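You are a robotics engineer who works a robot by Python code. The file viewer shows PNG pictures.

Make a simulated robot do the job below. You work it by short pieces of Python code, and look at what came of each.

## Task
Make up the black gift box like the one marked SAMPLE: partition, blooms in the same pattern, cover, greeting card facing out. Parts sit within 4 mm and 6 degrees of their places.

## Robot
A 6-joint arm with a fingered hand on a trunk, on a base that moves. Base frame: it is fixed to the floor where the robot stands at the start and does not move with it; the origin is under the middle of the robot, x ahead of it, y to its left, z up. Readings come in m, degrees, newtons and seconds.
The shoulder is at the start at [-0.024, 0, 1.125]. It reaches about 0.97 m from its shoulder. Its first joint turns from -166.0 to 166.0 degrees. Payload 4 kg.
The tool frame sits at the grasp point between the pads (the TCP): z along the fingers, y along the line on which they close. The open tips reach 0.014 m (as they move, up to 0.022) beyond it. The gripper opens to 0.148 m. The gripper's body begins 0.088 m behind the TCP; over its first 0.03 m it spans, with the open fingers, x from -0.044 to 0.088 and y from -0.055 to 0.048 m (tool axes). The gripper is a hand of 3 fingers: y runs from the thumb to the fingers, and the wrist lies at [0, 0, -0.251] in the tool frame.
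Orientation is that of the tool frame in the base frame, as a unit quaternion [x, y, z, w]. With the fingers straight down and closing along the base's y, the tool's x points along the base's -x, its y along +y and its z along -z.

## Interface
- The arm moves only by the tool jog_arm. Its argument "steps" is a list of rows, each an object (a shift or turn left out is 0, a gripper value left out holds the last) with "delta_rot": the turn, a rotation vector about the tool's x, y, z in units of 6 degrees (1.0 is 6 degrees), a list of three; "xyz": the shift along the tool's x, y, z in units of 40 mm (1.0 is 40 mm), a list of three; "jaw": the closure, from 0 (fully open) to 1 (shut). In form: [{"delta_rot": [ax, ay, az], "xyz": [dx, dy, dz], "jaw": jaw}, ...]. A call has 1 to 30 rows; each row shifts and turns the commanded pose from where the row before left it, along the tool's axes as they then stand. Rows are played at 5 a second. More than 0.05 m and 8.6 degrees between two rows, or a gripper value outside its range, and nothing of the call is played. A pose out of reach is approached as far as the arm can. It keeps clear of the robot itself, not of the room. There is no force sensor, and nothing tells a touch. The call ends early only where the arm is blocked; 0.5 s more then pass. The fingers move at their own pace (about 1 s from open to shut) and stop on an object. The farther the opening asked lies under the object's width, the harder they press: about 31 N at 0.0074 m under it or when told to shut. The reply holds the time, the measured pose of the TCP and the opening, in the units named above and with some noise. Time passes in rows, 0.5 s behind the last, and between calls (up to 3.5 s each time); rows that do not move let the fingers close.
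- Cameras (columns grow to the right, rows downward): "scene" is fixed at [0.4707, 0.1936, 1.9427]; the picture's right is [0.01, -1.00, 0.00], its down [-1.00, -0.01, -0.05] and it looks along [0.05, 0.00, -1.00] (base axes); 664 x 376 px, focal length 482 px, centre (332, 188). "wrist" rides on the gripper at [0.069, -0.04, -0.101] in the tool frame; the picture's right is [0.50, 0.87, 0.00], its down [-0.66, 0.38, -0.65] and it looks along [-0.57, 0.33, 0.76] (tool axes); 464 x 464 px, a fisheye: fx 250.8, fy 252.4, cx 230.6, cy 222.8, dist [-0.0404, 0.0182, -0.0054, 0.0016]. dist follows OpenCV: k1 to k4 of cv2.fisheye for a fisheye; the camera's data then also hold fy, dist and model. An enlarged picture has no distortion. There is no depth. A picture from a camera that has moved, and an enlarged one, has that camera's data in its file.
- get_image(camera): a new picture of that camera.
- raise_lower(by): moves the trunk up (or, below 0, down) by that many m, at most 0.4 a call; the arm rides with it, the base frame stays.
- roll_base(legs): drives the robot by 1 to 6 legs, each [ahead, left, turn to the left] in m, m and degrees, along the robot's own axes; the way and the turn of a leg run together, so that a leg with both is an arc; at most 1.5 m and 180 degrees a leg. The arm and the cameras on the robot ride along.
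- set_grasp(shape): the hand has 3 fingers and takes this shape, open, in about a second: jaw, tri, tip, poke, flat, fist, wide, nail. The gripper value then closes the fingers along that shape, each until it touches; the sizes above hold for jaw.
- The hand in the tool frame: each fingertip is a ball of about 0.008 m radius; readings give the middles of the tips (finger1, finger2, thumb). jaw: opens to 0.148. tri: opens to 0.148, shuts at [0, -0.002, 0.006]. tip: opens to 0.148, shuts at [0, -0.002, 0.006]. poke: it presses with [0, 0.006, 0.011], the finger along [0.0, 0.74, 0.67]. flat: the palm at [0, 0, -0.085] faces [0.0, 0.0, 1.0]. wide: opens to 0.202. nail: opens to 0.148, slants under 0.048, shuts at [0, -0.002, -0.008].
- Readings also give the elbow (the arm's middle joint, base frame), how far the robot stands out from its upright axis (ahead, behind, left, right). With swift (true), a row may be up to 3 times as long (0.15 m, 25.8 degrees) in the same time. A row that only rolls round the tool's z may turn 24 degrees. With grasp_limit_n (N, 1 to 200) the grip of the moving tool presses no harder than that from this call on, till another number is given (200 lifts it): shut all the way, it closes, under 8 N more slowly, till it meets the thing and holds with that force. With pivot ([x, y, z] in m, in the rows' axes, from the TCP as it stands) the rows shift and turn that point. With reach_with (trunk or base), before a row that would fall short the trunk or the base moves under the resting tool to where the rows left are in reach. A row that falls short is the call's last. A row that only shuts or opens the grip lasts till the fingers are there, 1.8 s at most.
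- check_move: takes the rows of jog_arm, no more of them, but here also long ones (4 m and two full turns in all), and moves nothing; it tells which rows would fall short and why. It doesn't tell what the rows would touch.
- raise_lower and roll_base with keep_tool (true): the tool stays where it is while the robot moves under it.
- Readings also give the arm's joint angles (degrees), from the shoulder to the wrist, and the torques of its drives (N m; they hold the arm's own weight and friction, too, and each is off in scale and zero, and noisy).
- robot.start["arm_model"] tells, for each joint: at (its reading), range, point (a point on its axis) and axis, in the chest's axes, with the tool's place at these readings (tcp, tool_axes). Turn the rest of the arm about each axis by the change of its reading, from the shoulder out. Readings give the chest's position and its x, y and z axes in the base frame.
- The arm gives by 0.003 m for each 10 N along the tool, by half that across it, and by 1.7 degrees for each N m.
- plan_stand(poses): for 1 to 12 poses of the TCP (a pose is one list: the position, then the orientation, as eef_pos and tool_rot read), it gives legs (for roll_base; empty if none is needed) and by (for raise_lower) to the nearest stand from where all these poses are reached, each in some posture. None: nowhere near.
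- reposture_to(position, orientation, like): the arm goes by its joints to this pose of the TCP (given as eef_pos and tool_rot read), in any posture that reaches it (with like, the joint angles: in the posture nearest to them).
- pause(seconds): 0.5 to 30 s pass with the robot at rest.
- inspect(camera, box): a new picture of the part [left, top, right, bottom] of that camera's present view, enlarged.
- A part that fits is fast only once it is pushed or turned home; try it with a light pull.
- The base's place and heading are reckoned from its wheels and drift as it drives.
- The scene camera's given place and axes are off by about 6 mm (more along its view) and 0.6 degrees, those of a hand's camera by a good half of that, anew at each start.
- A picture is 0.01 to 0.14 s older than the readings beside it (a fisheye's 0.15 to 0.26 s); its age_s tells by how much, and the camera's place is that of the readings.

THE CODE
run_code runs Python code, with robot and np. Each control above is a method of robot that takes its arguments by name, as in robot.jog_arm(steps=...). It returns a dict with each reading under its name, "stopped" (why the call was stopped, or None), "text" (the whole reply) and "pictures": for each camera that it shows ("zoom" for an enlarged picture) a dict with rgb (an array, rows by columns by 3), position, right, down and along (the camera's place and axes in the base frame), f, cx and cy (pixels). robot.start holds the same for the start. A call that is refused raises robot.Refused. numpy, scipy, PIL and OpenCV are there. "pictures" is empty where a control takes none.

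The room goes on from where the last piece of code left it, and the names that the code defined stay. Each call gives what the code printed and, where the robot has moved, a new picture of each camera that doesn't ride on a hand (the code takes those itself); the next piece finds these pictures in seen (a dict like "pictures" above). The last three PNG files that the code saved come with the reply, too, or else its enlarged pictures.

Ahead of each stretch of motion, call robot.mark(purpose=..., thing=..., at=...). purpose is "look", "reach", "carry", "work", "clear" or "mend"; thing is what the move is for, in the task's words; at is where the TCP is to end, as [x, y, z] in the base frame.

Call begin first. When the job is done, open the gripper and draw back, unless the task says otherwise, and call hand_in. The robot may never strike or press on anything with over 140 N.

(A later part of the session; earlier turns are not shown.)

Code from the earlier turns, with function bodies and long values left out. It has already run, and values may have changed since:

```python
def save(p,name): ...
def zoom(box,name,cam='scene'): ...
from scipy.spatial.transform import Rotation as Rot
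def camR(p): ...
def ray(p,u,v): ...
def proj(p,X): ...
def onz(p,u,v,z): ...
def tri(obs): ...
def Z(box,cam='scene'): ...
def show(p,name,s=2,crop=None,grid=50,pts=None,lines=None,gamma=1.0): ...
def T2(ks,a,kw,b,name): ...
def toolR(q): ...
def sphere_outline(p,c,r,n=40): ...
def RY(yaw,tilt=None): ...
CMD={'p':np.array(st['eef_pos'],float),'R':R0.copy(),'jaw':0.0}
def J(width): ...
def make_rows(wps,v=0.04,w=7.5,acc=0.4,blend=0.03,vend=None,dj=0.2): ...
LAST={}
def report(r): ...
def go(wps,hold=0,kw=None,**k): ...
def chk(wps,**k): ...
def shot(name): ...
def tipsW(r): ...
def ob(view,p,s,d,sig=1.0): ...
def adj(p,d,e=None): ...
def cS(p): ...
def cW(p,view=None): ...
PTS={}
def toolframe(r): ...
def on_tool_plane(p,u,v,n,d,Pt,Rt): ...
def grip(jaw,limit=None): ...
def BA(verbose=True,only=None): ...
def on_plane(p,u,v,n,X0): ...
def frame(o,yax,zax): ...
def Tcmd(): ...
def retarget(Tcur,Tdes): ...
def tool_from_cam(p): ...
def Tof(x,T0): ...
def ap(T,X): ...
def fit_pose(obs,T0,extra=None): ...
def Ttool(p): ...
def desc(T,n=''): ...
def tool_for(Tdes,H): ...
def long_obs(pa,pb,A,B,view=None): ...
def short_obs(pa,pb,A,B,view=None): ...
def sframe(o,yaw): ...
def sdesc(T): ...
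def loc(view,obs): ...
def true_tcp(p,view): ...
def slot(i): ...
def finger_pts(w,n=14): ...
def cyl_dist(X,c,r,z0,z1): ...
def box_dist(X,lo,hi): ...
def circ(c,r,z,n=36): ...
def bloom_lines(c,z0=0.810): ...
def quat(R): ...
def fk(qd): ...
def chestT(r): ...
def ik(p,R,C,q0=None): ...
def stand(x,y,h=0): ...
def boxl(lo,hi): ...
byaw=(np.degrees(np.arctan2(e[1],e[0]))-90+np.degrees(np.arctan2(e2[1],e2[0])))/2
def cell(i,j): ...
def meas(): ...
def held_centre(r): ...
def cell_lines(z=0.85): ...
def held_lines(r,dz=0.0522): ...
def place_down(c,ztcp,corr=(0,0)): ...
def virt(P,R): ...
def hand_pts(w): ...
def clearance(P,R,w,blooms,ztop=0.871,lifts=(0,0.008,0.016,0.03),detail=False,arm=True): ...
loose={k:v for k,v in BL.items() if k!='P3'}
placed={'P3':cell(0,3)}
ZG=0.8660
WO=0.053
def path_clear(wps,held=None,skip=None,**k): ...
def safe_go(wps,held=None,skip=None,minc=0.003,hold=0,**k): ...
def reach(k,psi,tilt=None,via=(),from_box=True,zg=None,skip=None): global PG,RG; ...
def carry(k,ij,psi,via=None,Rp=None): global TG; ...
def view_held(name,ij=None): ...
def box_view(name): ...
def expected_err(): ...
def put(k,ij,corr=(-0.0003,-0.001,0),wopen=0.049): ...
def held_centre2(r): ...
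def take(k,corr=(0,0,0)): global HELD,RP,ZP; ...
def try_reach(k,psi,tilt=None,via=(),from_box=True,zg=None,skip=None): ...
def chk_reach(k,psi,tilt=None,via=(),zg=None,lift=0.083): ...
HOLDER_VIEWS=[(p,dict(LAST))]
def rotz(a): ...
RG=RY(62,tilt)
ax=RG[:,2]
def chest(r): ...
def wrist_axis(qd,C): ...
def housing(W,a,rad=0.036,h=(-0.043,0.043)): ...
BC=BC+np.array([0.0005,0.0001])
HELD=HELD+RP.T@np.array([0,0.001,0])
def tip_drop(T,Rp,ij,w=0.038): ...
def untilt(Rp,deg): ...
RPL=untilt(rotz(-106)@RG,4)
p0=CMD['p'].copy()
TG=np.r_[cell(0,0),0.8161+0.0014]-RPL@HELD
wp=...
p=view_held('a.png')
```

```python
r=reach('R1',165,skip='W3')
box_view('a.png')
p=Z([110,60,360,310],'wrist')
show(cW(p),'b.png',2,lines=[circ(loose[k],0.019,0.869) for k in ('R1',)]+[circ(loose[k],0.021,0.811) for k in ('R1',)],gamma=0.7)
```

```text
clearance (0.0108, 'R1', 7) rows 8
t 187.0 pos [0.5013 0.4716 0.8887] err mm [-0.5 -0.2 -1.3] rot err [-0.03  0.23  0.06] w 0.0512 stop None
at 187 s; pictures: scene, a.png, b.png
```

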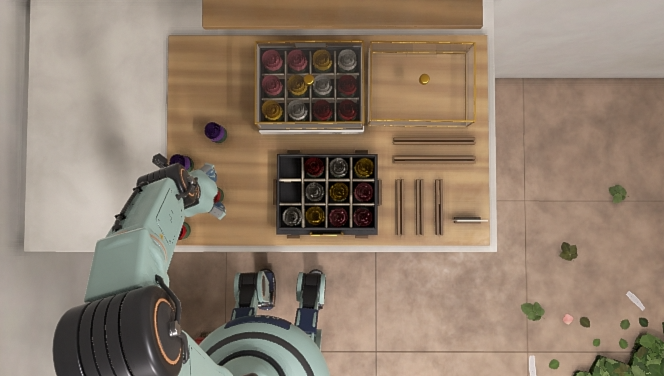

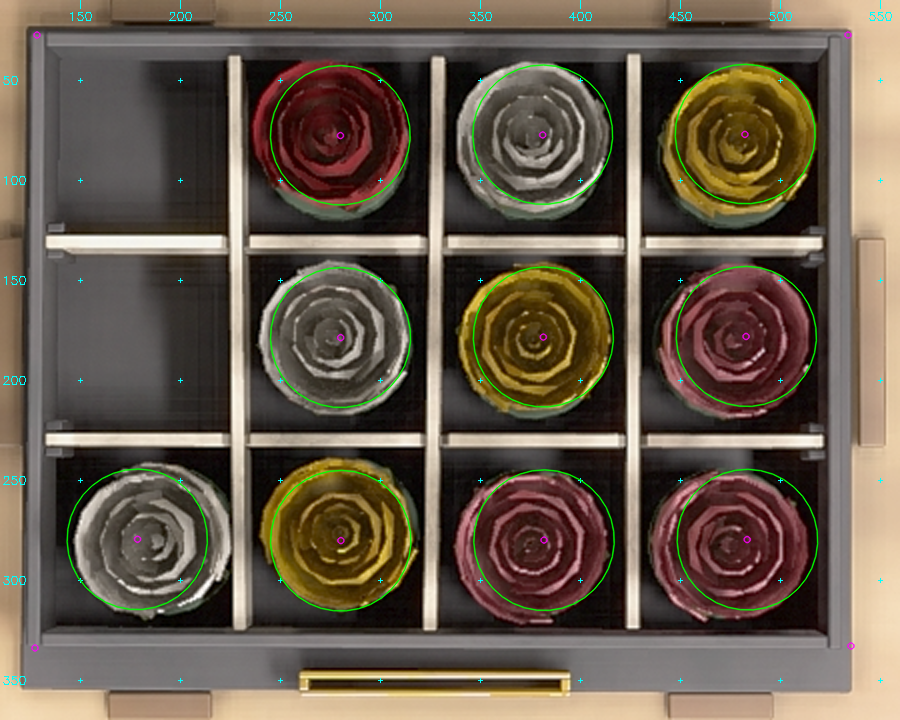

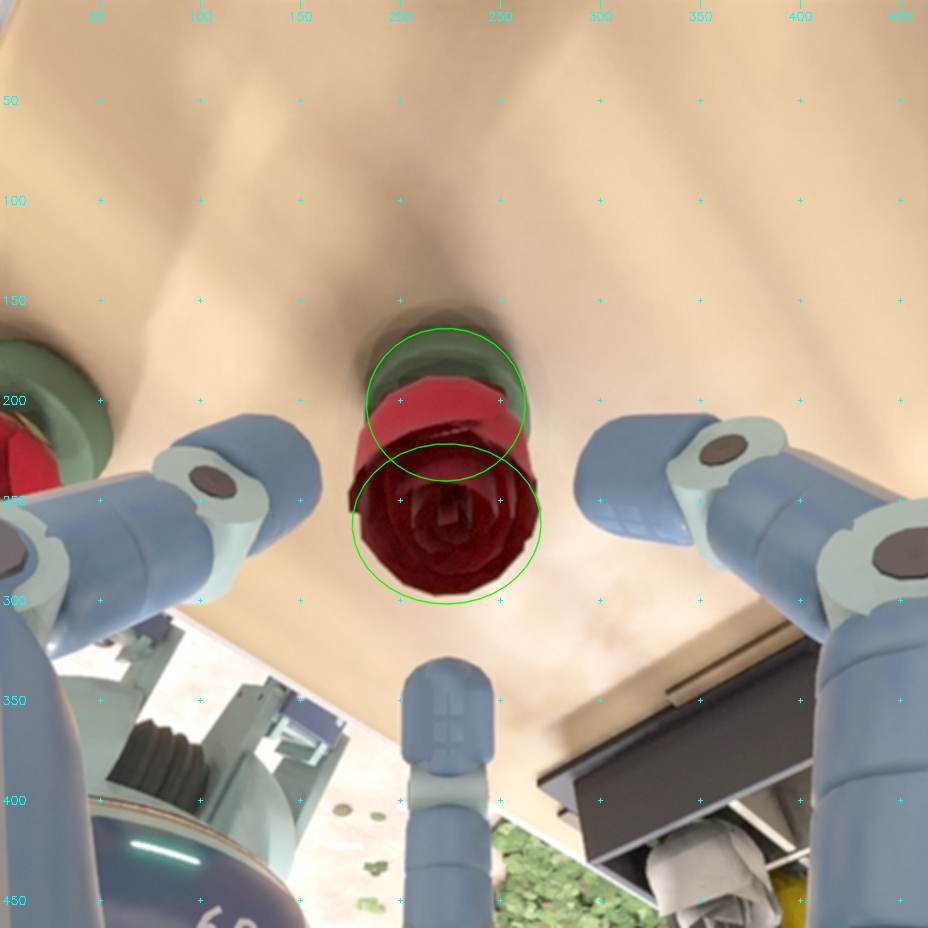

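```python
print({k:np.round(v,4) for k,v in PTS.items()}); print(BC,byaw)
pA=Z([272,150,332,240]); show(cS(pA),'a.png',2,gamma=0.6)
pB=Z([324,150,384,240]); show(cS(pB),'b.png',2,gamma=0.6)
```

```text
{'LfL': array([0.6342, 0.0666, 0.8446]), 'LfR': array([ 0.6365, -0.1484,  0.8447]), 'LnL': array([0.5892, 0.0662, 0.8447]), 'LnR': array([ 0.5915, -0.1488,  0.8448]), 'S1f': array([0.559 , 0.0384, 0.8449]), 'S1n': array([0.4001, 0.0367, 0.8446]), 'S2f': array([ 0.5594, -0.0068,  0.8448]), 'S2n': array([ 0.4006, -0.0082,  0.8449]), 'S3f': array([ 0.5598, -0.0517,  0.8448]), 'S3n': array([ 0.4011, -0.0533,  0.8447]), 'cardL': array([ 0.451 , -0.0837,  0.8606]), 'cardR': array([ 0.4516, -0.1517,  0.8607]), 'cvBNL': array([0.6705, 0.115 , 0.8117]), 'flFR': array([0.6046, 0.0908, 0.8148]), 'flNL': array([0.4132, 0.3249, 0.8147]), 'flNR': array([0.4152, 0.0885, 0.8147]), 'hNL': array([0.4134, 0.2446, 0.8325]), 'hNR': array([0.4144, 0.1689, 0.8327]), 'wFL': array([0.5961, 0.3208, 0.8532]), 'wFR': array([0.5983, 0.0967, 0.8535]), 'wNL': array([0.4272, 0.3185, 0.8535]), 'wNR': array([0.4294, 0.0951, 0.8536]), 'p1L': array([0.5355, 0.3135, 0.8995]), 'p1R': array([0.5395, 0.0986, 0.8966]), 'rFLf': array([0.5425, 0.3135, 0.848 ]), 'rFLn': array([0.535 , 0.3136, 0.8481]), 'rFRf': array([0.5446, 0.1034, 0.848 ]), 'rFRn': array([0.5373, 0.1031, 0.8481]), 'rNLn': array([0.4802, 0.3133, 0.848 ]), 'rNRf': array([0.4898, 0.103 , 0.848 ]), 'rNRn': array([0.4827, 0.1029, 0.848 ]), 'cvTNL': array([0.6693, 0.1147, 0.8848]), 'cvTNR': array([ 0.6696, -0.1168,  0.885 ]), 'rNLf': array([0.4876, 0.3127, 0.8481]), 'p2L': array([0.5396, 0.3162, 0.89  ]), 'p2R': array([0.5414, 0.1009, 0.89  ]), 'AL': array([0.5384, 0.3157, 0.8499]), 'AR': array([0.541 , 0.1008, 0.8499]), 'p4L': array([0.4839, 0.3158, 0.8931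]), 'p4R': array([0.4868, 0.1008, 0.8924]), 'p5L': array([0.4834, 0.3124, 0.8812]), 'p5R': array([0.4871, 0.0993, 0.8542]), 'A1a': array([0.5388, 0.2679, 0.8499]), 'A1b': array([0.5386, 0.26  , 0.8499]), 'A2a': array([0.5393, 0.213 , 0.8499]), 'A2b': array([0.5394, 0.2038, 0.8499]), 'A3a': array([0.5401, 0.1566, 0.8499]), 'A3b': array([0.5402, 0.1489, 0.8499]), 'B1a': array([0.4835, 0.2673, 0.8499]), 'B1b': array([0.4836, 0.2593, 0.8499]), 'B2a': array([0.4841, 0.2123, 0.85  ]), 'B2b': array([0.4842, 0.2037, 0.8499]), 'B3a': array([0.4849, 0.1567, 0.8499]), 'B3b': array([0.485 , 0.1488, 0.8499]), 'aL': array([0.5378, 0.3158, 0.8499]), 'aR': array([0.5411, 0.1003, 0.8499]), 'bL': array([0.4827, 0.3155, 0.8499]), 'bR': array([0.4857, 0.1003, 0.8499]), 'iFL': array([0.5925, 0.3174, 0.8534]), 'iFR': array([0.5954, 0.1004, 0.8534]), 'iNL': array([0.4295, 0.3147, 0.8534]), 'iNR': array([0.4325, 0.0983, 0.8534]), 'vFL': array([0.5959, 0.3213, 0.8534]), 'vFR': array([0.5981, 0.0969, 0.8534]), 'vNL': array([0.4262, 0.3183, 0.8534]), 'vNR': array([0.4291, 0.0947, 0.8534]), 'cFL': array([0.5953, 0.3201, 0.8534]), 'cFR': array([0.5977, 0.0953, 0.8534]), 'cNR': array([0.4289, 0.0932, 0.8534]), 'cNL': array([0.4258, 0.318 , 0.8534]), 't1f': array([0.5902, 0.2628, 0.8499]), 't2f': array([0.5908, 0.2072, 0.8499]), 't3f': array([0.5922, 0.153 , 0.8499]), 't1n': array([0.4309, 0.2623, 0.8499]), 't2n': array([0.4313, 0.207 , 0.8499])}
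[0.5125 0.2066] 0.7919260344403327
at 187 s; pictures: a.png, b.png
```

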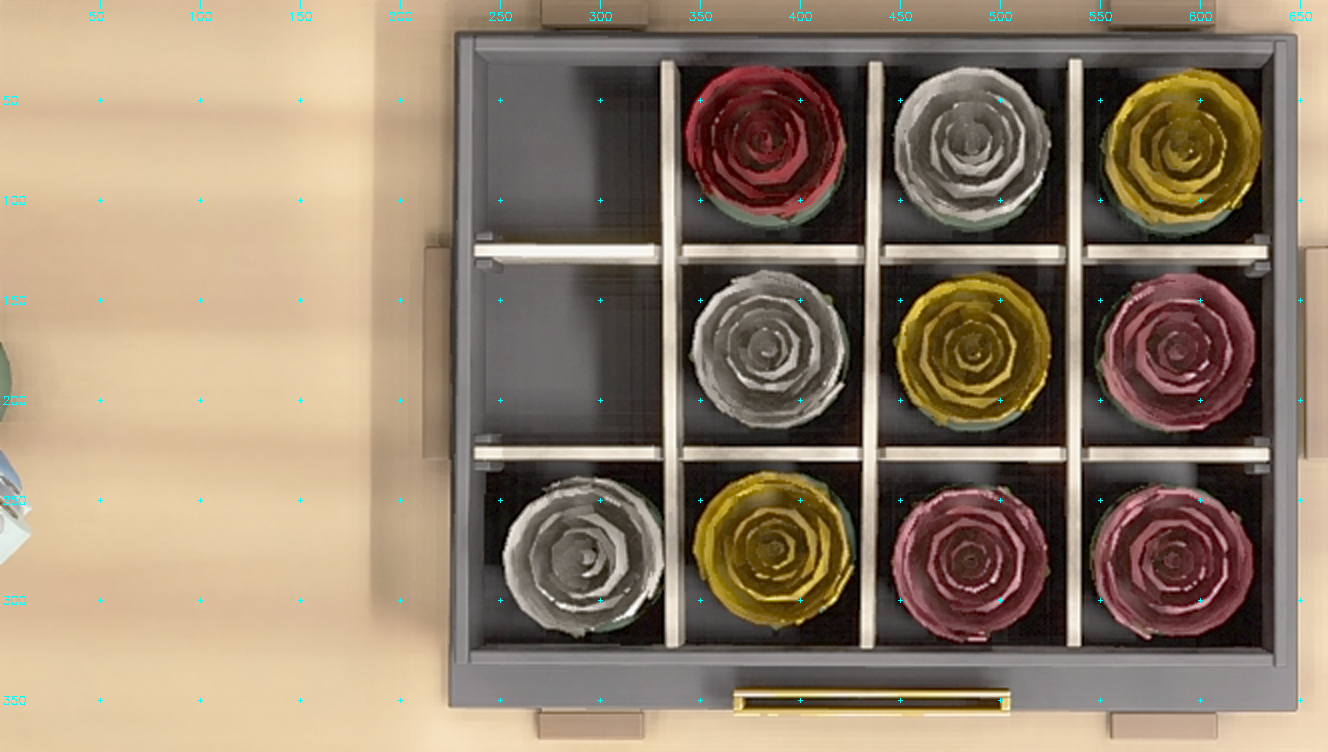

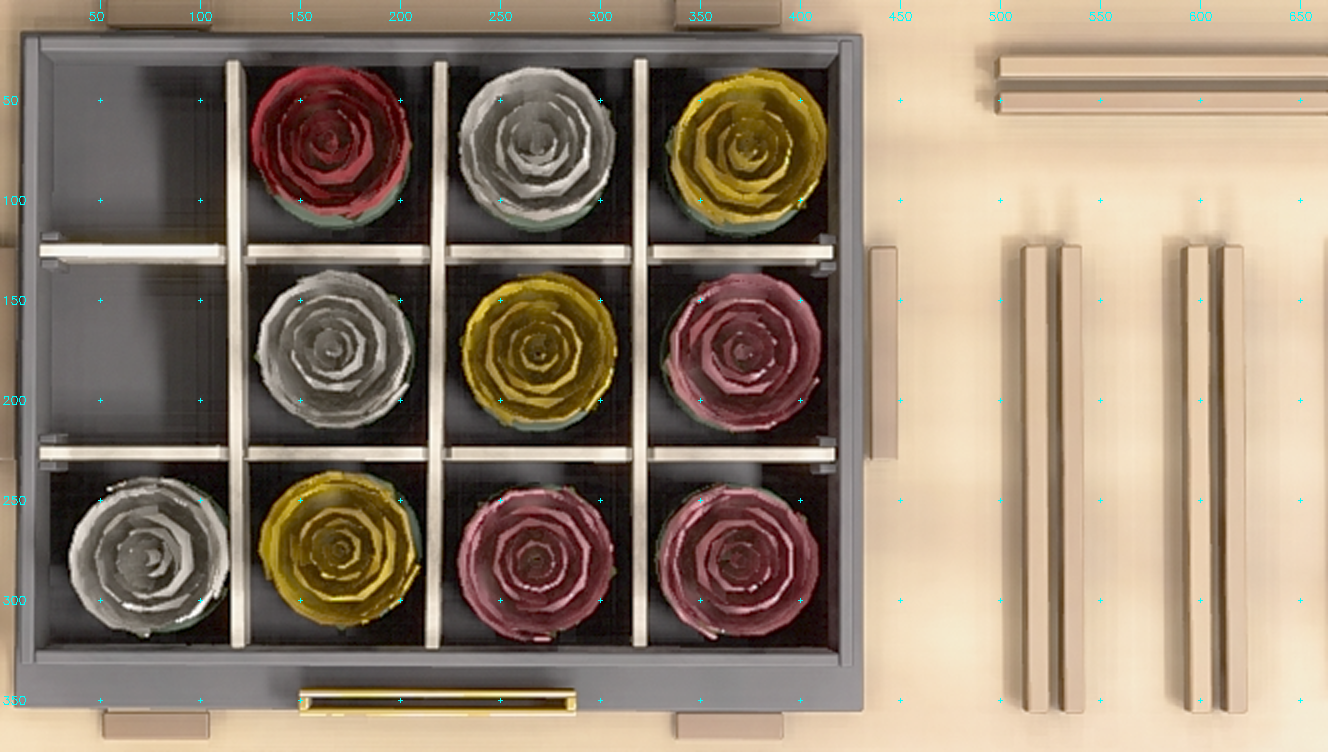

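```python
c=cS(pA)
cor={'cFL':(228.0,16.2),'cFR':(648.5,17.5),'cNR':(648.3,333),'cNL':(227,331.5)}
new={k:onz(c,*v,0.8534) for k,v in cor.items()}
for k in new: print(k,new[k],PTS[k])
def fit_box(new):
    X=np.array([new[k][:2] for k in ('cFL','cFR','cNR','cNL')]); ctr=X.mean(0)
    ey=(X[0]-X[1]+X[3]-X[2]); ex=(X[0]-X[3]+X[1]-X[2])
    return ctr,np.degrees(np.arctan2(-ey[0],ey[1])),np.degrees(np.arctan2(ex[1],ex[0])),np.linalg.norm(ex)/2,np.linalg.norm(ey)/2
print(fit_box(new)); print(fit_box(PTS))
ctr,y1,y2,_,_=fit_box(new); BC=ctr.copy(); byaw=(0.64*y1+0.36*y2)
CELL={'P3':(0,3),'P1':(1,3),'P2':(0,2),'Y1':(2,3),'Y3':(1,2),'Y2':(0,1),'W1':(2,2),'W2':(1,1),'R3':(2,1),'W3':(0,0)}
px={'W3':(291.8,277.8),'Y2':(386.5,274.8),'P2':(485,281.7),'P3':(587,281),'W2':(384.5,174.8),'Y3':(486.8,175),'P1':(588.8,176),'R3':(382.5,71.3),'W1':(485.8,72.5),'Y1':(591.3,73)}
for k,v in px.items():
    w=onz(c,*v,0.866)[:2]; d=(w-cell(*CELL[k]))*1000; print(k,w,np.round(d,1),round(np.linalg.norm(d),1)); placed[k]=w
PTS.update(new)
show(c,'a.png',2.4,crop=(215,5,660,370),gamma=0.6,lines=cell_lines()+[circ(w,0.0212,0.866) for w in placed.values()],pts=np.array([np.r_[cell(*ij),0.866] for ij in CELL.values()]))
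```

```text
cFL [0.5973 0.3227 0.8534] [0.5953 0.3201 0.8534]
cFR [0.599  0.0945 0.8534] [0.5977 0.0953 0.8534]
cNR [0.4284 0.0934 0.8534] [0.4289 0.0932 0.8534]
cNL [0.4266 0.3205 0.8534] [0.4258 0.318  0.8534]
(array([0.5128, 0.2078]), np.float64(0.44332788687025615), np.float64(0.5600948044172863), np.float64(0.1706488217277929), np.float64(0.2276103360289159))
(array([0.5119, 0.2066]), np.float64(0.7042193321365248), np.float64(0.7136047802510177), np.float64(0.16923096723381165), np.float64(0.22483470093560848))
W3 [0.4561 0.2848] [-1. -5.] 5.1
Y2 [0.4583 0.2343] [ 0.7 -0.5] 0.8
P2 [0.4552 0.1818] [-2.8  1.9] 3.5
P3 [0.4562 0.1274] [-2.3  2.6] 3.5
W2 [0.5116 0.2361] [-0.9  0.8] 1.2
Y3 [0.5121 0.1814] [-0.9  1.1] 1.5
P1 [0.5122 0.1269] [-1.3  1.6] 2.1
R3 [0.5671 0.2379] [-0.5  2.1] 2.2
W1 [0.567  0.1825] [-1.   1.8] 2.0
Y1 [0.5674 0.126 ] [-1.1  0.3] 1.2
at 187 s; pictures: a.png
```

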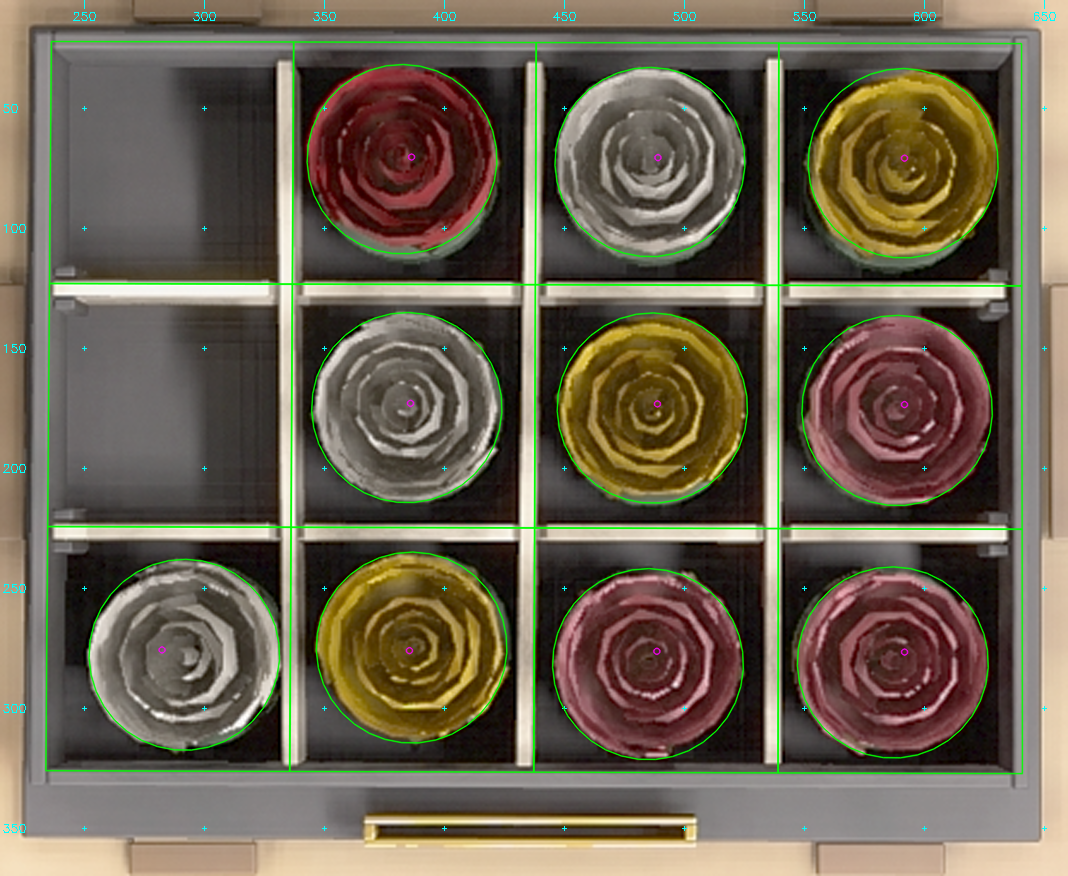

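```python
BC=BC+np.array([-0.001,0.0012]); byaw=0.5
for k in new: PTS[k]=np.r_[BC+rotz(byaw)[:2,:2]@(np.array({'cFL':(1,1),'cFR':(1,-1),'cNR':(-1,-1),'cNL':(-1,1)}[k])*[0.0846,0.1124]),0.8534]
take('R1',corr=(0.001,0.001,0.0005))
r=carry('R1',(1,0),166)
p=view_held('a.png')
```

```text
t 188.0 pos [0.5025 0.4719 0.863 ] err mm [-0.2 -0.5 -3.8] rot err [0.08 0.24 0.17] w 0.0512 stop None
t 189.1 pos [0.5024 0.4718 0.8632] err mm [-0.3 -0.6 -3.6] rot err [0.1  0.13 0.17] w 0.0376 stop None
[[0.0222, 0.0129, 0.0058], [-0.0245, 0.0131, 0.0058], [0.0003, -0.0259, 0.0057]]
bloom at [0.5015 0.4708] planned [0.5008 0.4713] held [-0.001   0.0008  0.0522]
clearance (0.0097, 'held-box', 9) rows 10
t 191.5 pos [0.5141 0.2938 0.9119] err mm [ 1.2  0.3 -3.4] rot err [ 0.13 -0.1   0.14] w 0.0372 stop None
at 192 s; pictures: scene, a.png
```

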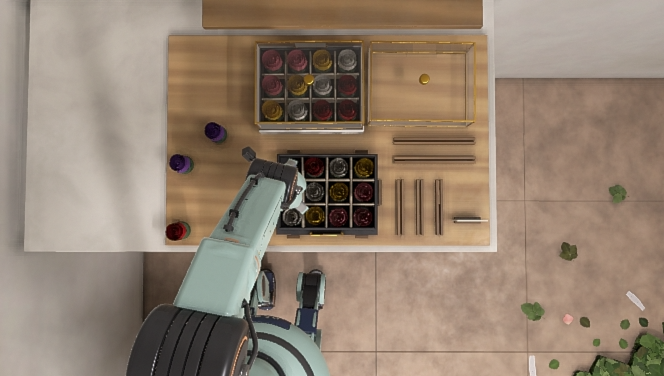

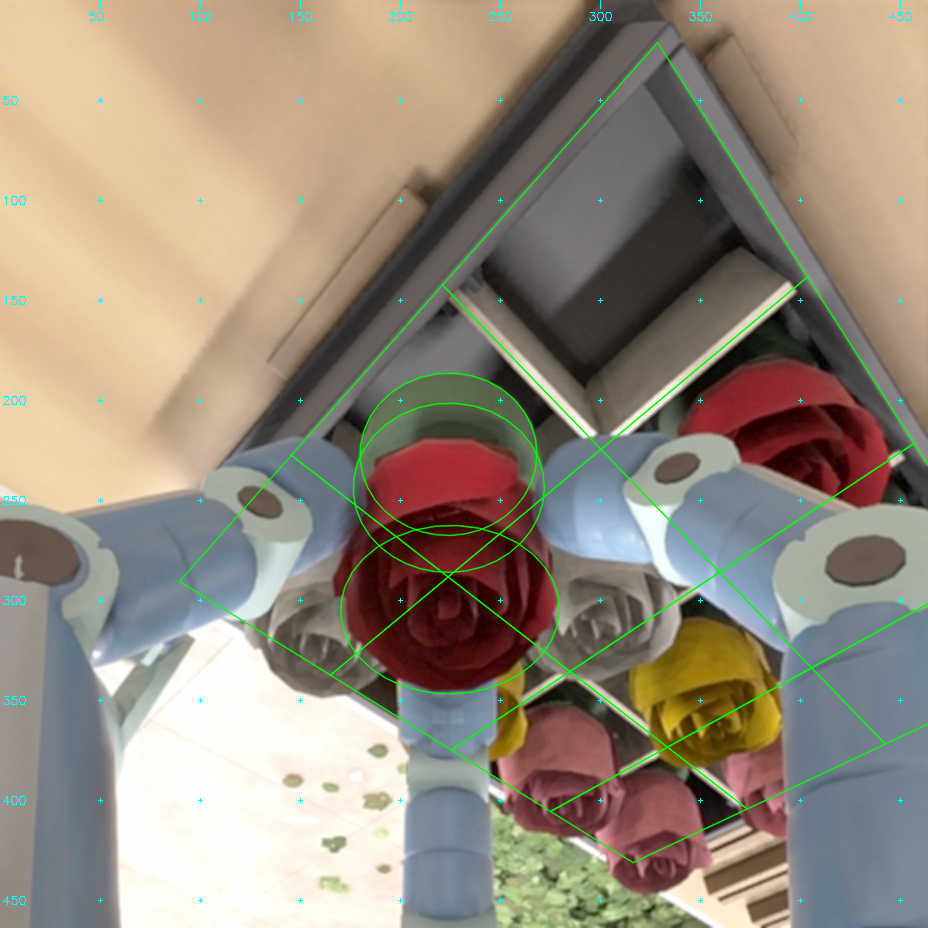

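```python
r=put('R1',(1,0),corr=(-0.0003,-0.0005,0.003),wopen=0.048)
placed['W3']=np.array([0.4561,0.2848])
oth={a:b for a,b in placed.items() if a!='W3'}
for psi in range(183,212,4):
    print(psi,{k:round(float(v),4) for k,v in clearance(np.r_[placed['W3'],0.873],RY(psi),0.048,oth,0.876,detail=True).items() if v<0.02},
     {k:round(float(v),4) for k,v in clearance(np.r_[cell(0,0),0.873],RY(psi),0.048,oth,0.876,detail=True).items() if v<0.02})
```

```text
t 192.9 pos [0.5117 0.2923 0.8699] err mm [ 0.1  0.4 -2.6] rot err [ 0.01 -0.11  0.14] w 0.0372 stop None
-15.95 bottom at [0.511  0.2912 0.8177] cell [0.5111 0.2915]
t 193.9 pos [0.5117 0.2924 0.8701] err mm [ 0.1  0.5 -2.4] rot err [ 0.01 -0.11  0.14] w 0.0461 stop None
[[0.0267, 0.016, 0.0065], [-0.0263, 0.0155, 0.0067], [0.0003, -0.0312, 0.0063]]
183 {'Y2': 0.0116, 'W2': 0.0023, 'R1': 0.0048} {'Y2': 0.016, 'W2': 0.0065, 'R1': 0.0001}
187 {'Y2': 0.0089, 'W2': 0.0016, 'R1': 0.0076} {'Y2': 0.0133, 'W2': 0.0056, 'R1': 0.0028}
191 {'Y2': 0.0062, 'W2': 0.0014, 'R1': 0.0103} {'Y2': 0.0105, 'W2': 0.005, 'R1': 0.0056}
195 {'Y2': 0.0034, 'W2': 0.0016, 'R1': 0.0131} {'Y2': 0.0077, 'W2': 0.0048, 'R1': 0.0084}
199 {'Y2': 0.0007, 'W2': 0.0022, 'R1': 0.0158} {'Y2': 0.0049, 'W2': 0.005, 'R1': 0.0112}
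203 {'Y2': -0.0021, 'W2': 0.0031, 'R1': 0.0185} {'Y2': 0.0021, 'W2': 0.0057, 'R1': 0.0139}
207 {'Y2': -0.0048, 'W2': 0.0045, 'R1': 0.0159} {'Y2': -0.0006, 'W2': 0.0067, 'R1': 0.0166}
211 {'Y2': -0.0074, 'W2': 0.0062, 'R1': 0.0132} {'Y2': -0.0031, 'W2': 0.0081, 'R1': 0.0173}
at 194 s; pictures: scene
```

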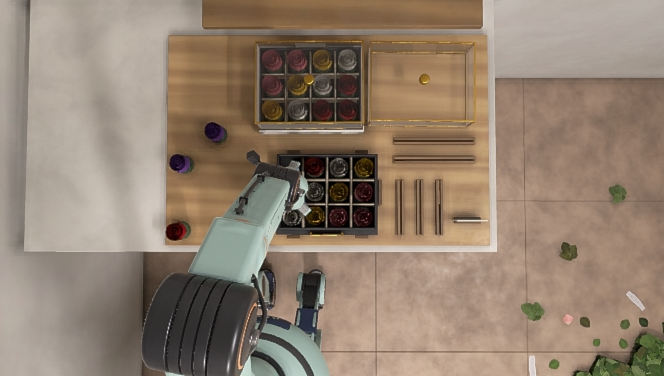

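```python
for t in (0,4,6):
  for psi in (189,193):
    Rr=RY(psi,[-t*0.707,-t*0.707,0])
    P1=np.r_[placed['W3']+[0,0.0008],0.873]; P1[:2]-=(Rr@[0,0,0.006])[:2]; P2=np.r_[cell(0,0),0.873]; P2[:2]-=(Rr@[0,0,0.006])[:2]
    qa,e=ik(P1,Rr,chest(LAST),np.array(LAST['joint angles']))
    print(t,psi,{k:round(float(v),4) for k,v in clearance(P1,Rr,0.049,placed,0.876,detail=True).items() if v<0.02},{k:round(float(v),4) for k,v in clearance(P2,Rr,0.048,oth,0.876,detail=True).items() if v<0.02},[float(x) for x in tip_drop(P2,Rr,(0,0),0.048)],np.round(qa),round(e,2))
```

```text
0 189 {'Y2': 0.0081, 'W2': 0.0017, 'W3': 0.0045, 'R1': 0.0083} {'Y2': 0.0119, 'W2': 0.0052, 'R1': 0.0042} [-0.0092, -0.0056, -0.0056] [ 13.  19.   0. 136.   6.  17.  81.] 0.0
0 193 {'Y2': 0.0054, 'W2': 0.0016, 'W3': 0.0045, 'R1': 0.0111} {'Y2': 0.0091, 'W2': 0.0048, 'R1': 0.007} [-0.0096, -0.0056, -0.0056] [ 13.  19.   0. 136.   6.  17.  85.] 0.0
4 189 {'Y2': 0.0083, 'W2': 0.0043, 'W3': 0.0044, 'R1': 0.0086} {'Y2': 0.0122, 'W2': 0.008, 'R1': 0.0047} [-0.0114, -0.0047, -0.0043] [ 11.  18.   0. 139.  -4.  12.  92.] 0.0
4 193 {'Y2': 0.0056, 'W2': 0.0042, 'W3': 0.0044, 'R1': 0.0113} {'Y2': 0.0095, 'W2': 0.0076, 'R1': 0.0074} [-0.0118, -0.0046, -0.0044] [ 11.  18.   0. 139.  -4.  12.  96.] 0.0
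6 189 {'Y2': 0.0084, 'W2': 0.0055, 'W3': 0.0043, 'R1': 0.0087} {'Y2': 0.0124, 'W2': 0.0093, 'R1': 0.0049} [-0.0125, -0.0043, -0.0036] [ 10.  18.   0. 140. -13.  10. 101.] 0.0
6 193 {'Y2': 0.0058, 'W2': 0.0054, 'W3': 0.0043, 'R1': 0.0114} {'Y2': 0.0097, 'W2': 0.0089, 'R1': 0.0076} [-0.0129, -0.0041, -0.0038] [ 10.  18.   0. 140. -13.  10. 105.] 0.0
at 194 s; pictures: none, as the robot has not moved
```

```python
RG=RY(192,[-4.3,-1.5,0]); PG=np.r_[placed['W3']+[0,0.0006],0.873]; PG[:2]-=(RG@[0,0,0.006])[:2]
print({k:round(float(v),4) for k,v in clearance(PG,RG,0.049,placed,0.876,detail=True).items() if v<0.02})
robot.mark(purpose='mend',thing='white bloom that stands off its cell centre',at=PG.tolist())
wp=[(CMD['p']+[0,0,0.036],),(PG+[0,0,0.040],RG,J(0.051)),(PG+[0.0005,0.0005,0.023],)]
r=safe_go(wp,v=0.03,w=8,blend=0.01,acc=0.34,hold=1,skip='R1')
p=Z([110,60,360,310],'wrist')
show(cW(p),'b.png',2,lines=cell_lines()+[circ(placed[k],0.0205,0.868) for k in ('W3','W2','R1','Y2')],gamma=0.7)
```

```text
{'Y2': 0.0065, 'W2': 0.0041, 'W3': 0.0045, 'R1': 0.0104}
clearance (0.0052, 'W3*', 0) rows 7
t 196.0 pos [0.4564 0.2871 0.8934] err mm [-0.   0.8 -2.6] rot err [0.24 0.2  0.16] w 0.0487 stop None
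at 196 s; pictures: scene, b.png
```

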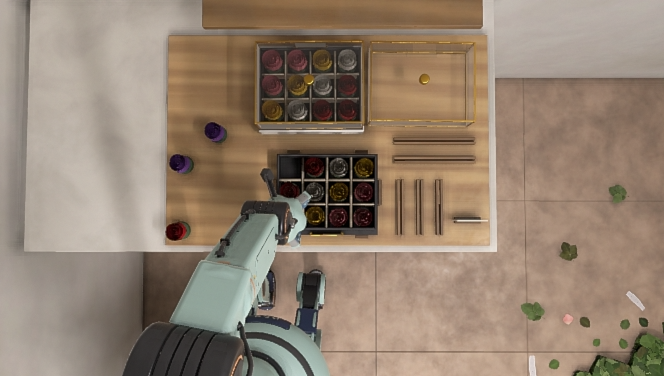

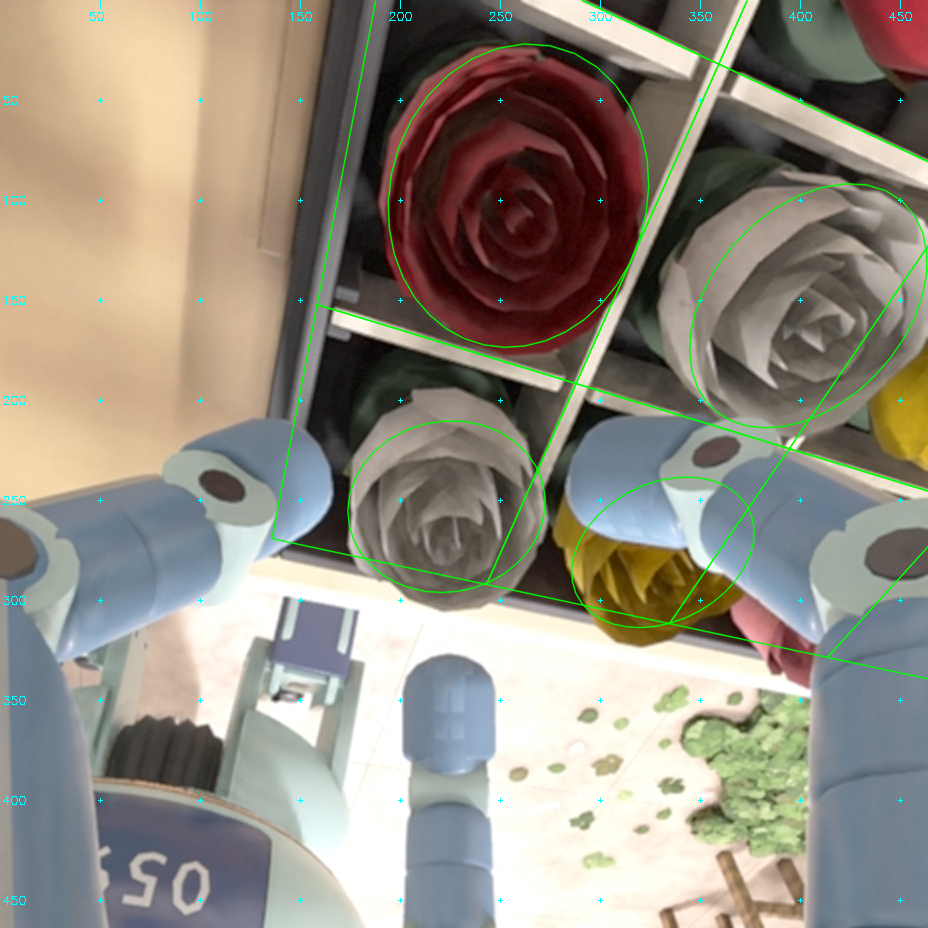

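```python
d=PG+np.array([0,0,0.001])-expected_err()-CMD['p']; p0=CMD['p'].copy()
go([(p0+d*[1,1,0.3],),(p0+d,)],v=0.014,acc=0.5,blend=0.004)
r=grip(1.0,6); assert 0.033<r['gripper_width']<0.044
P,RP=toolframe(r); o=held_centre2(r)+[0,0,0.006]; cw=P+RP@o
HELD=RP.T@(np.r_[cw[:2],0.8161]-P); print('bloom at',cw,'planned',placed['W3'],'cell',cell(0,0))
sh=np.r_[cell(0,0)-cw[:2],0]; print('shift',sh)
p=view_held('a.png')
```

```text
t 197.0 pos [0.4571 0.2854 0.8723] err mm [ 0.5  0.  -2.2] rot err [0.24 0.2  0.16] w 0.0487 stop None
t 197.9 pos [0.457  0.2855 0.8721] err mm [ 0.4  0.1 -2.4] rot err [0.24 0.2  0.16] w 0.0395 stop None
[[0.023, 0.0121, 0.0048], [-0.0242, 0.014, 0.0064], [0.0001, -0.027, 0.006]]
bloom at [0.4559 0.2847 0.8661] planned [0.4561 0.2848] cell [0.4561 0.291 ]
shift [0.0002 0.0063 0.    ]
at 198 s; pictures: scene, a.png
```

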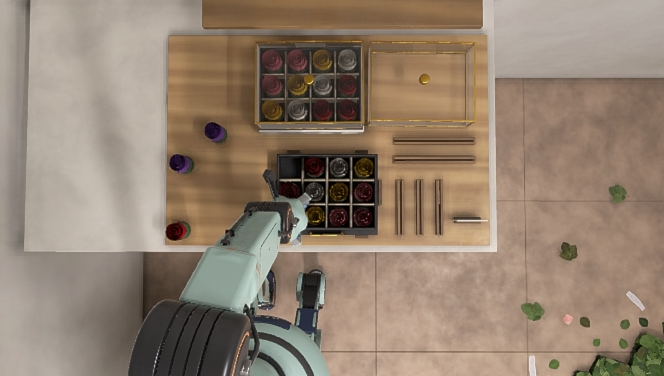

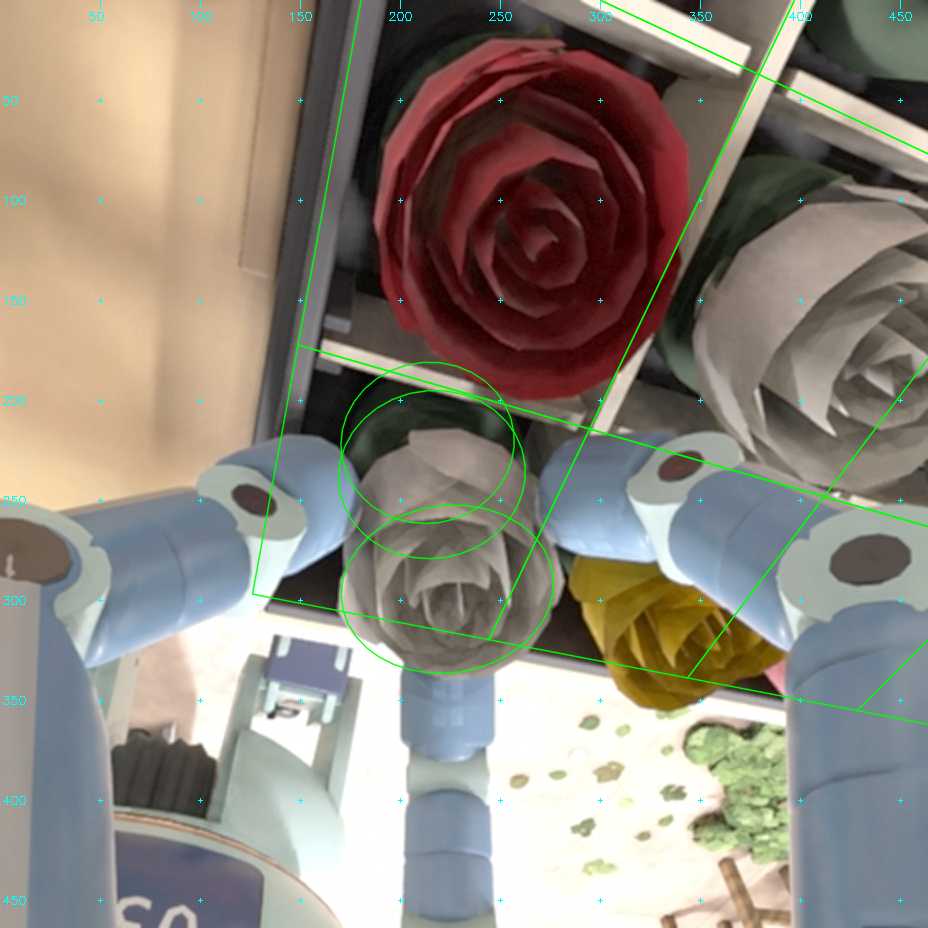

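```python
p0=CMD['p'].copy(); m0=meas()
robot.mark(purpose='mend',thing='white bloom to the middle of its cell',at=(m0+sh).tolist())
r=go([(p0+[0,0,0.004],),(p0+sh+[0,0,0.004],),(p0+sh+[0,0,0.0003],)],v=0.005,acc=0.6,blend=0.002)
print(meas()-m0, meas()+toolR(r['tool_rot'])@HELD)
```

```text
t 199.1 pos [0.4564 0.2922 0.873 ] err mm [-0.3  0.5 -1.8] rot err [0.24 0.2  0.16] w 0.039 stop None
[-0.0006  0.0067  0.0009] [0.4553 0.2914 0.817 ]
at 199 s; pictures: scene
```

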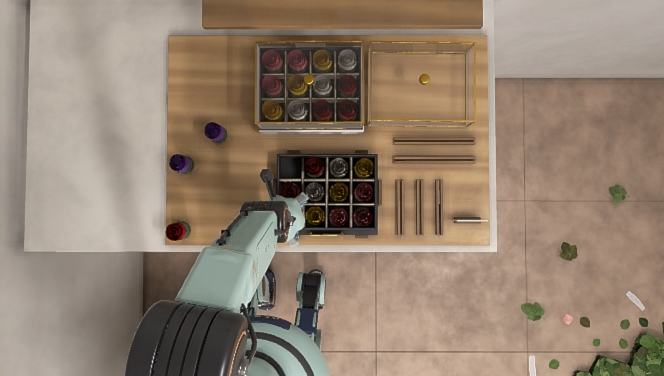

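```python
robot.mark(purpose='clear',thing='white bloom',at=(CMD['p']+[0,0,0.045]).tolist())
r=grip(J(0.049)); placed['W3']=cell(0,0)
print(try_reach('R2',167,skip='W3'))
r=reach('R2',167,skip='W3')
box_view('a.png')
p=Z([110,60,360,310],'wrist')
show(cW(p),'b.png',2,lines=[circ(loose[k],0.019,0.869) for k in ('R2',)]+[circ(loose[k],0.021,0.811) for k in ('R2',)],gamma=0.7)
```

```text
t 200.1 pos [0.4563 0.2923 0.8731] err mm [-0.4  0.6 -1.7] rot err [0.24 0.2  0.16] w 0.0468 stop None
[[0.0269, 0.0149, 0.0057], [-0.0278, 0.0154, 0.0057], [0.0006, -0.0321, 0.0056]]
((0.0095, 'R1*', 0), 10)
clearance (0.0095, 'R1*', 0) rows 10
t 202.5 pos [0.4198 0.5475 0.8913] err mm [-1.  -0.1  1.3] rot err [0.11 0.01 0.21] w 0.0522 stop None
at 203 s; pictures: scene, a.png, b.png
```

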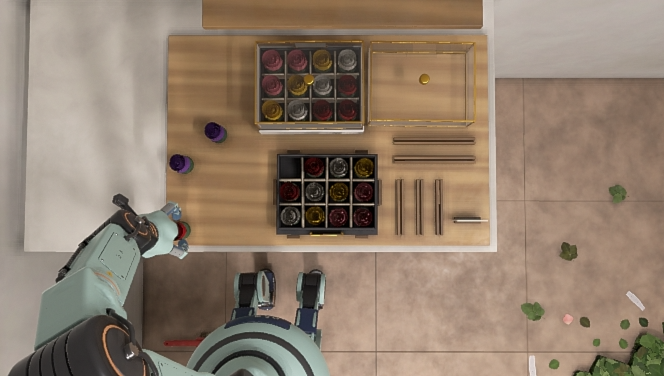

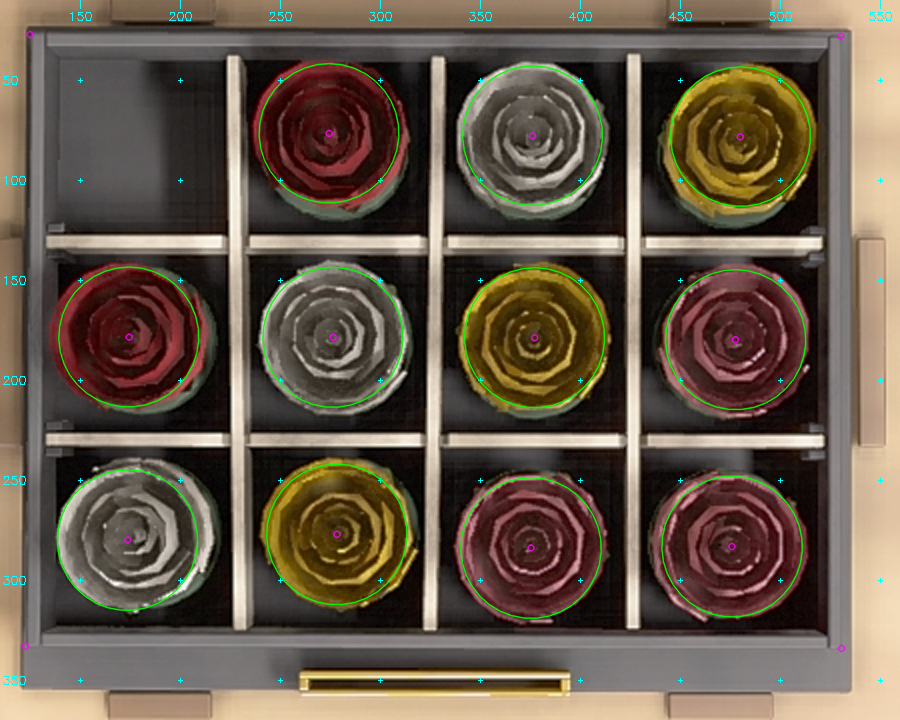

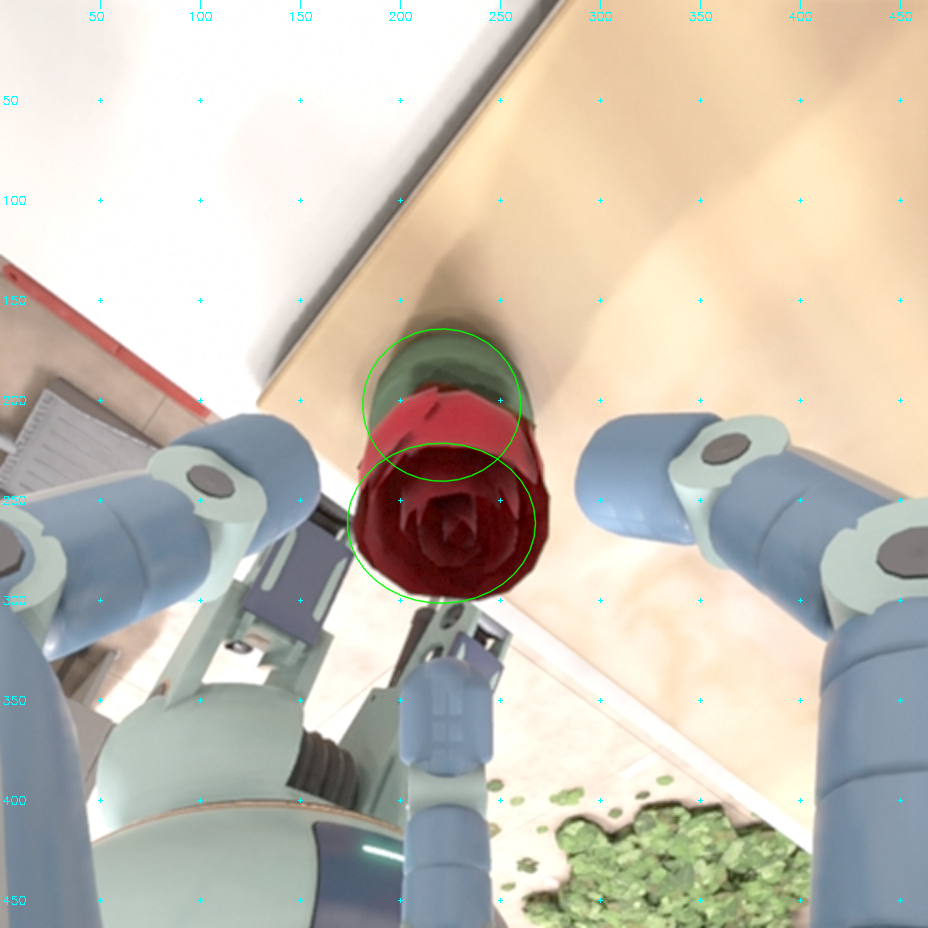

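```python
take('R2',corr=(0.0014,-0.0014,0.0008))
r=carry('R2',(2,0),166)
p=view_held('a.png')
```

```text
t 203.5 pos [0.421  0.5459 0.8663] err mm [-1.3  0.2 -0.2] rot err [0.11 0.01 0.09] w 0.0522 stop None
t 204.6 pos [0.4208 0.546  0.8662] err mm [-1.5  0.3 -0.3] rot err [0.11 0.01 0.09] w 0.0384 stop None
[[0.0226, 0.0126, 0.0065], [-0.0241, 0.0135, 0.0055], [0.0002, -0.0272, 0.0062]]
bloom at [0.4199 0.5453] planned [0.4198 0.5471] held [-0.0011  0.0006  0.0552]
clearance (0.0097, 'held-box', 12) rows 13
t 207.8 pos [0.5696 0.2929 0.9172] err mm [ 1.6 -0.9 -1.1] rot err [0.11 0.01 0.25] w 0.0381 stop None
at 208 s; pictures: scene, a.png
```

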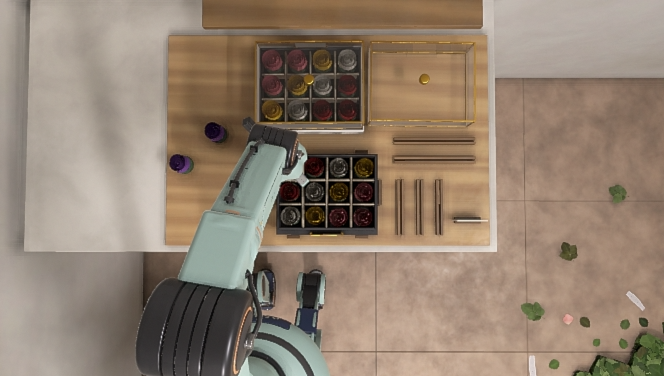

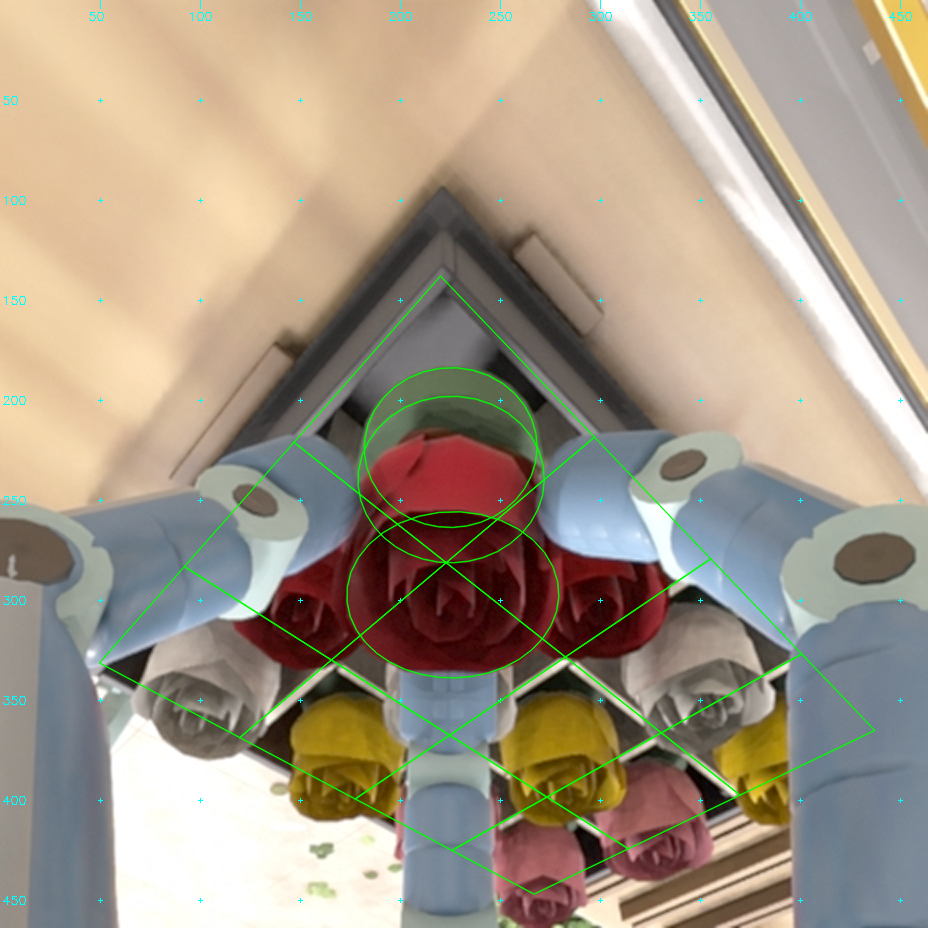

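```python
r=put('R2',(2,0),corr=(-0.0002,-0.0004,0.0008),wopen=0.049)
pC=Z([355,30,490,135]); show(cS(pC),'a.png',2,gamma=0.8)
pS=Z([248,30,375,140]); show(cS(pS),'b.png',2,gamma=0.8)
pK=Z([440,200,500,236]); show(cS(pK),'c.png',1.5,gamma=0.8)
```

```text
t 209.3 pos [0.5652 0.293  0.8722] err mm [-1.4  0.  -0.6] rot err [0.11 0.01 0.25] w 0.0381 stop None
-16.83 bottom at [0.5643 0.2922 0.817 ] cell [0.5661 0.2919]
t 210.2 pos [0.5653 0.2929 0.8721] err mm [-1.3 -0.1 -0.7] rot err [0.11 0.01 0.25] w 0.0484 stop None
[[0.0281, 0.0163, 0.0061], [-0.0283, 0.016, 0.0054], [0.0003, -0.0313, 0.0063]]
at 210 s; pictures: scene, a.png, b.png, c.png
```

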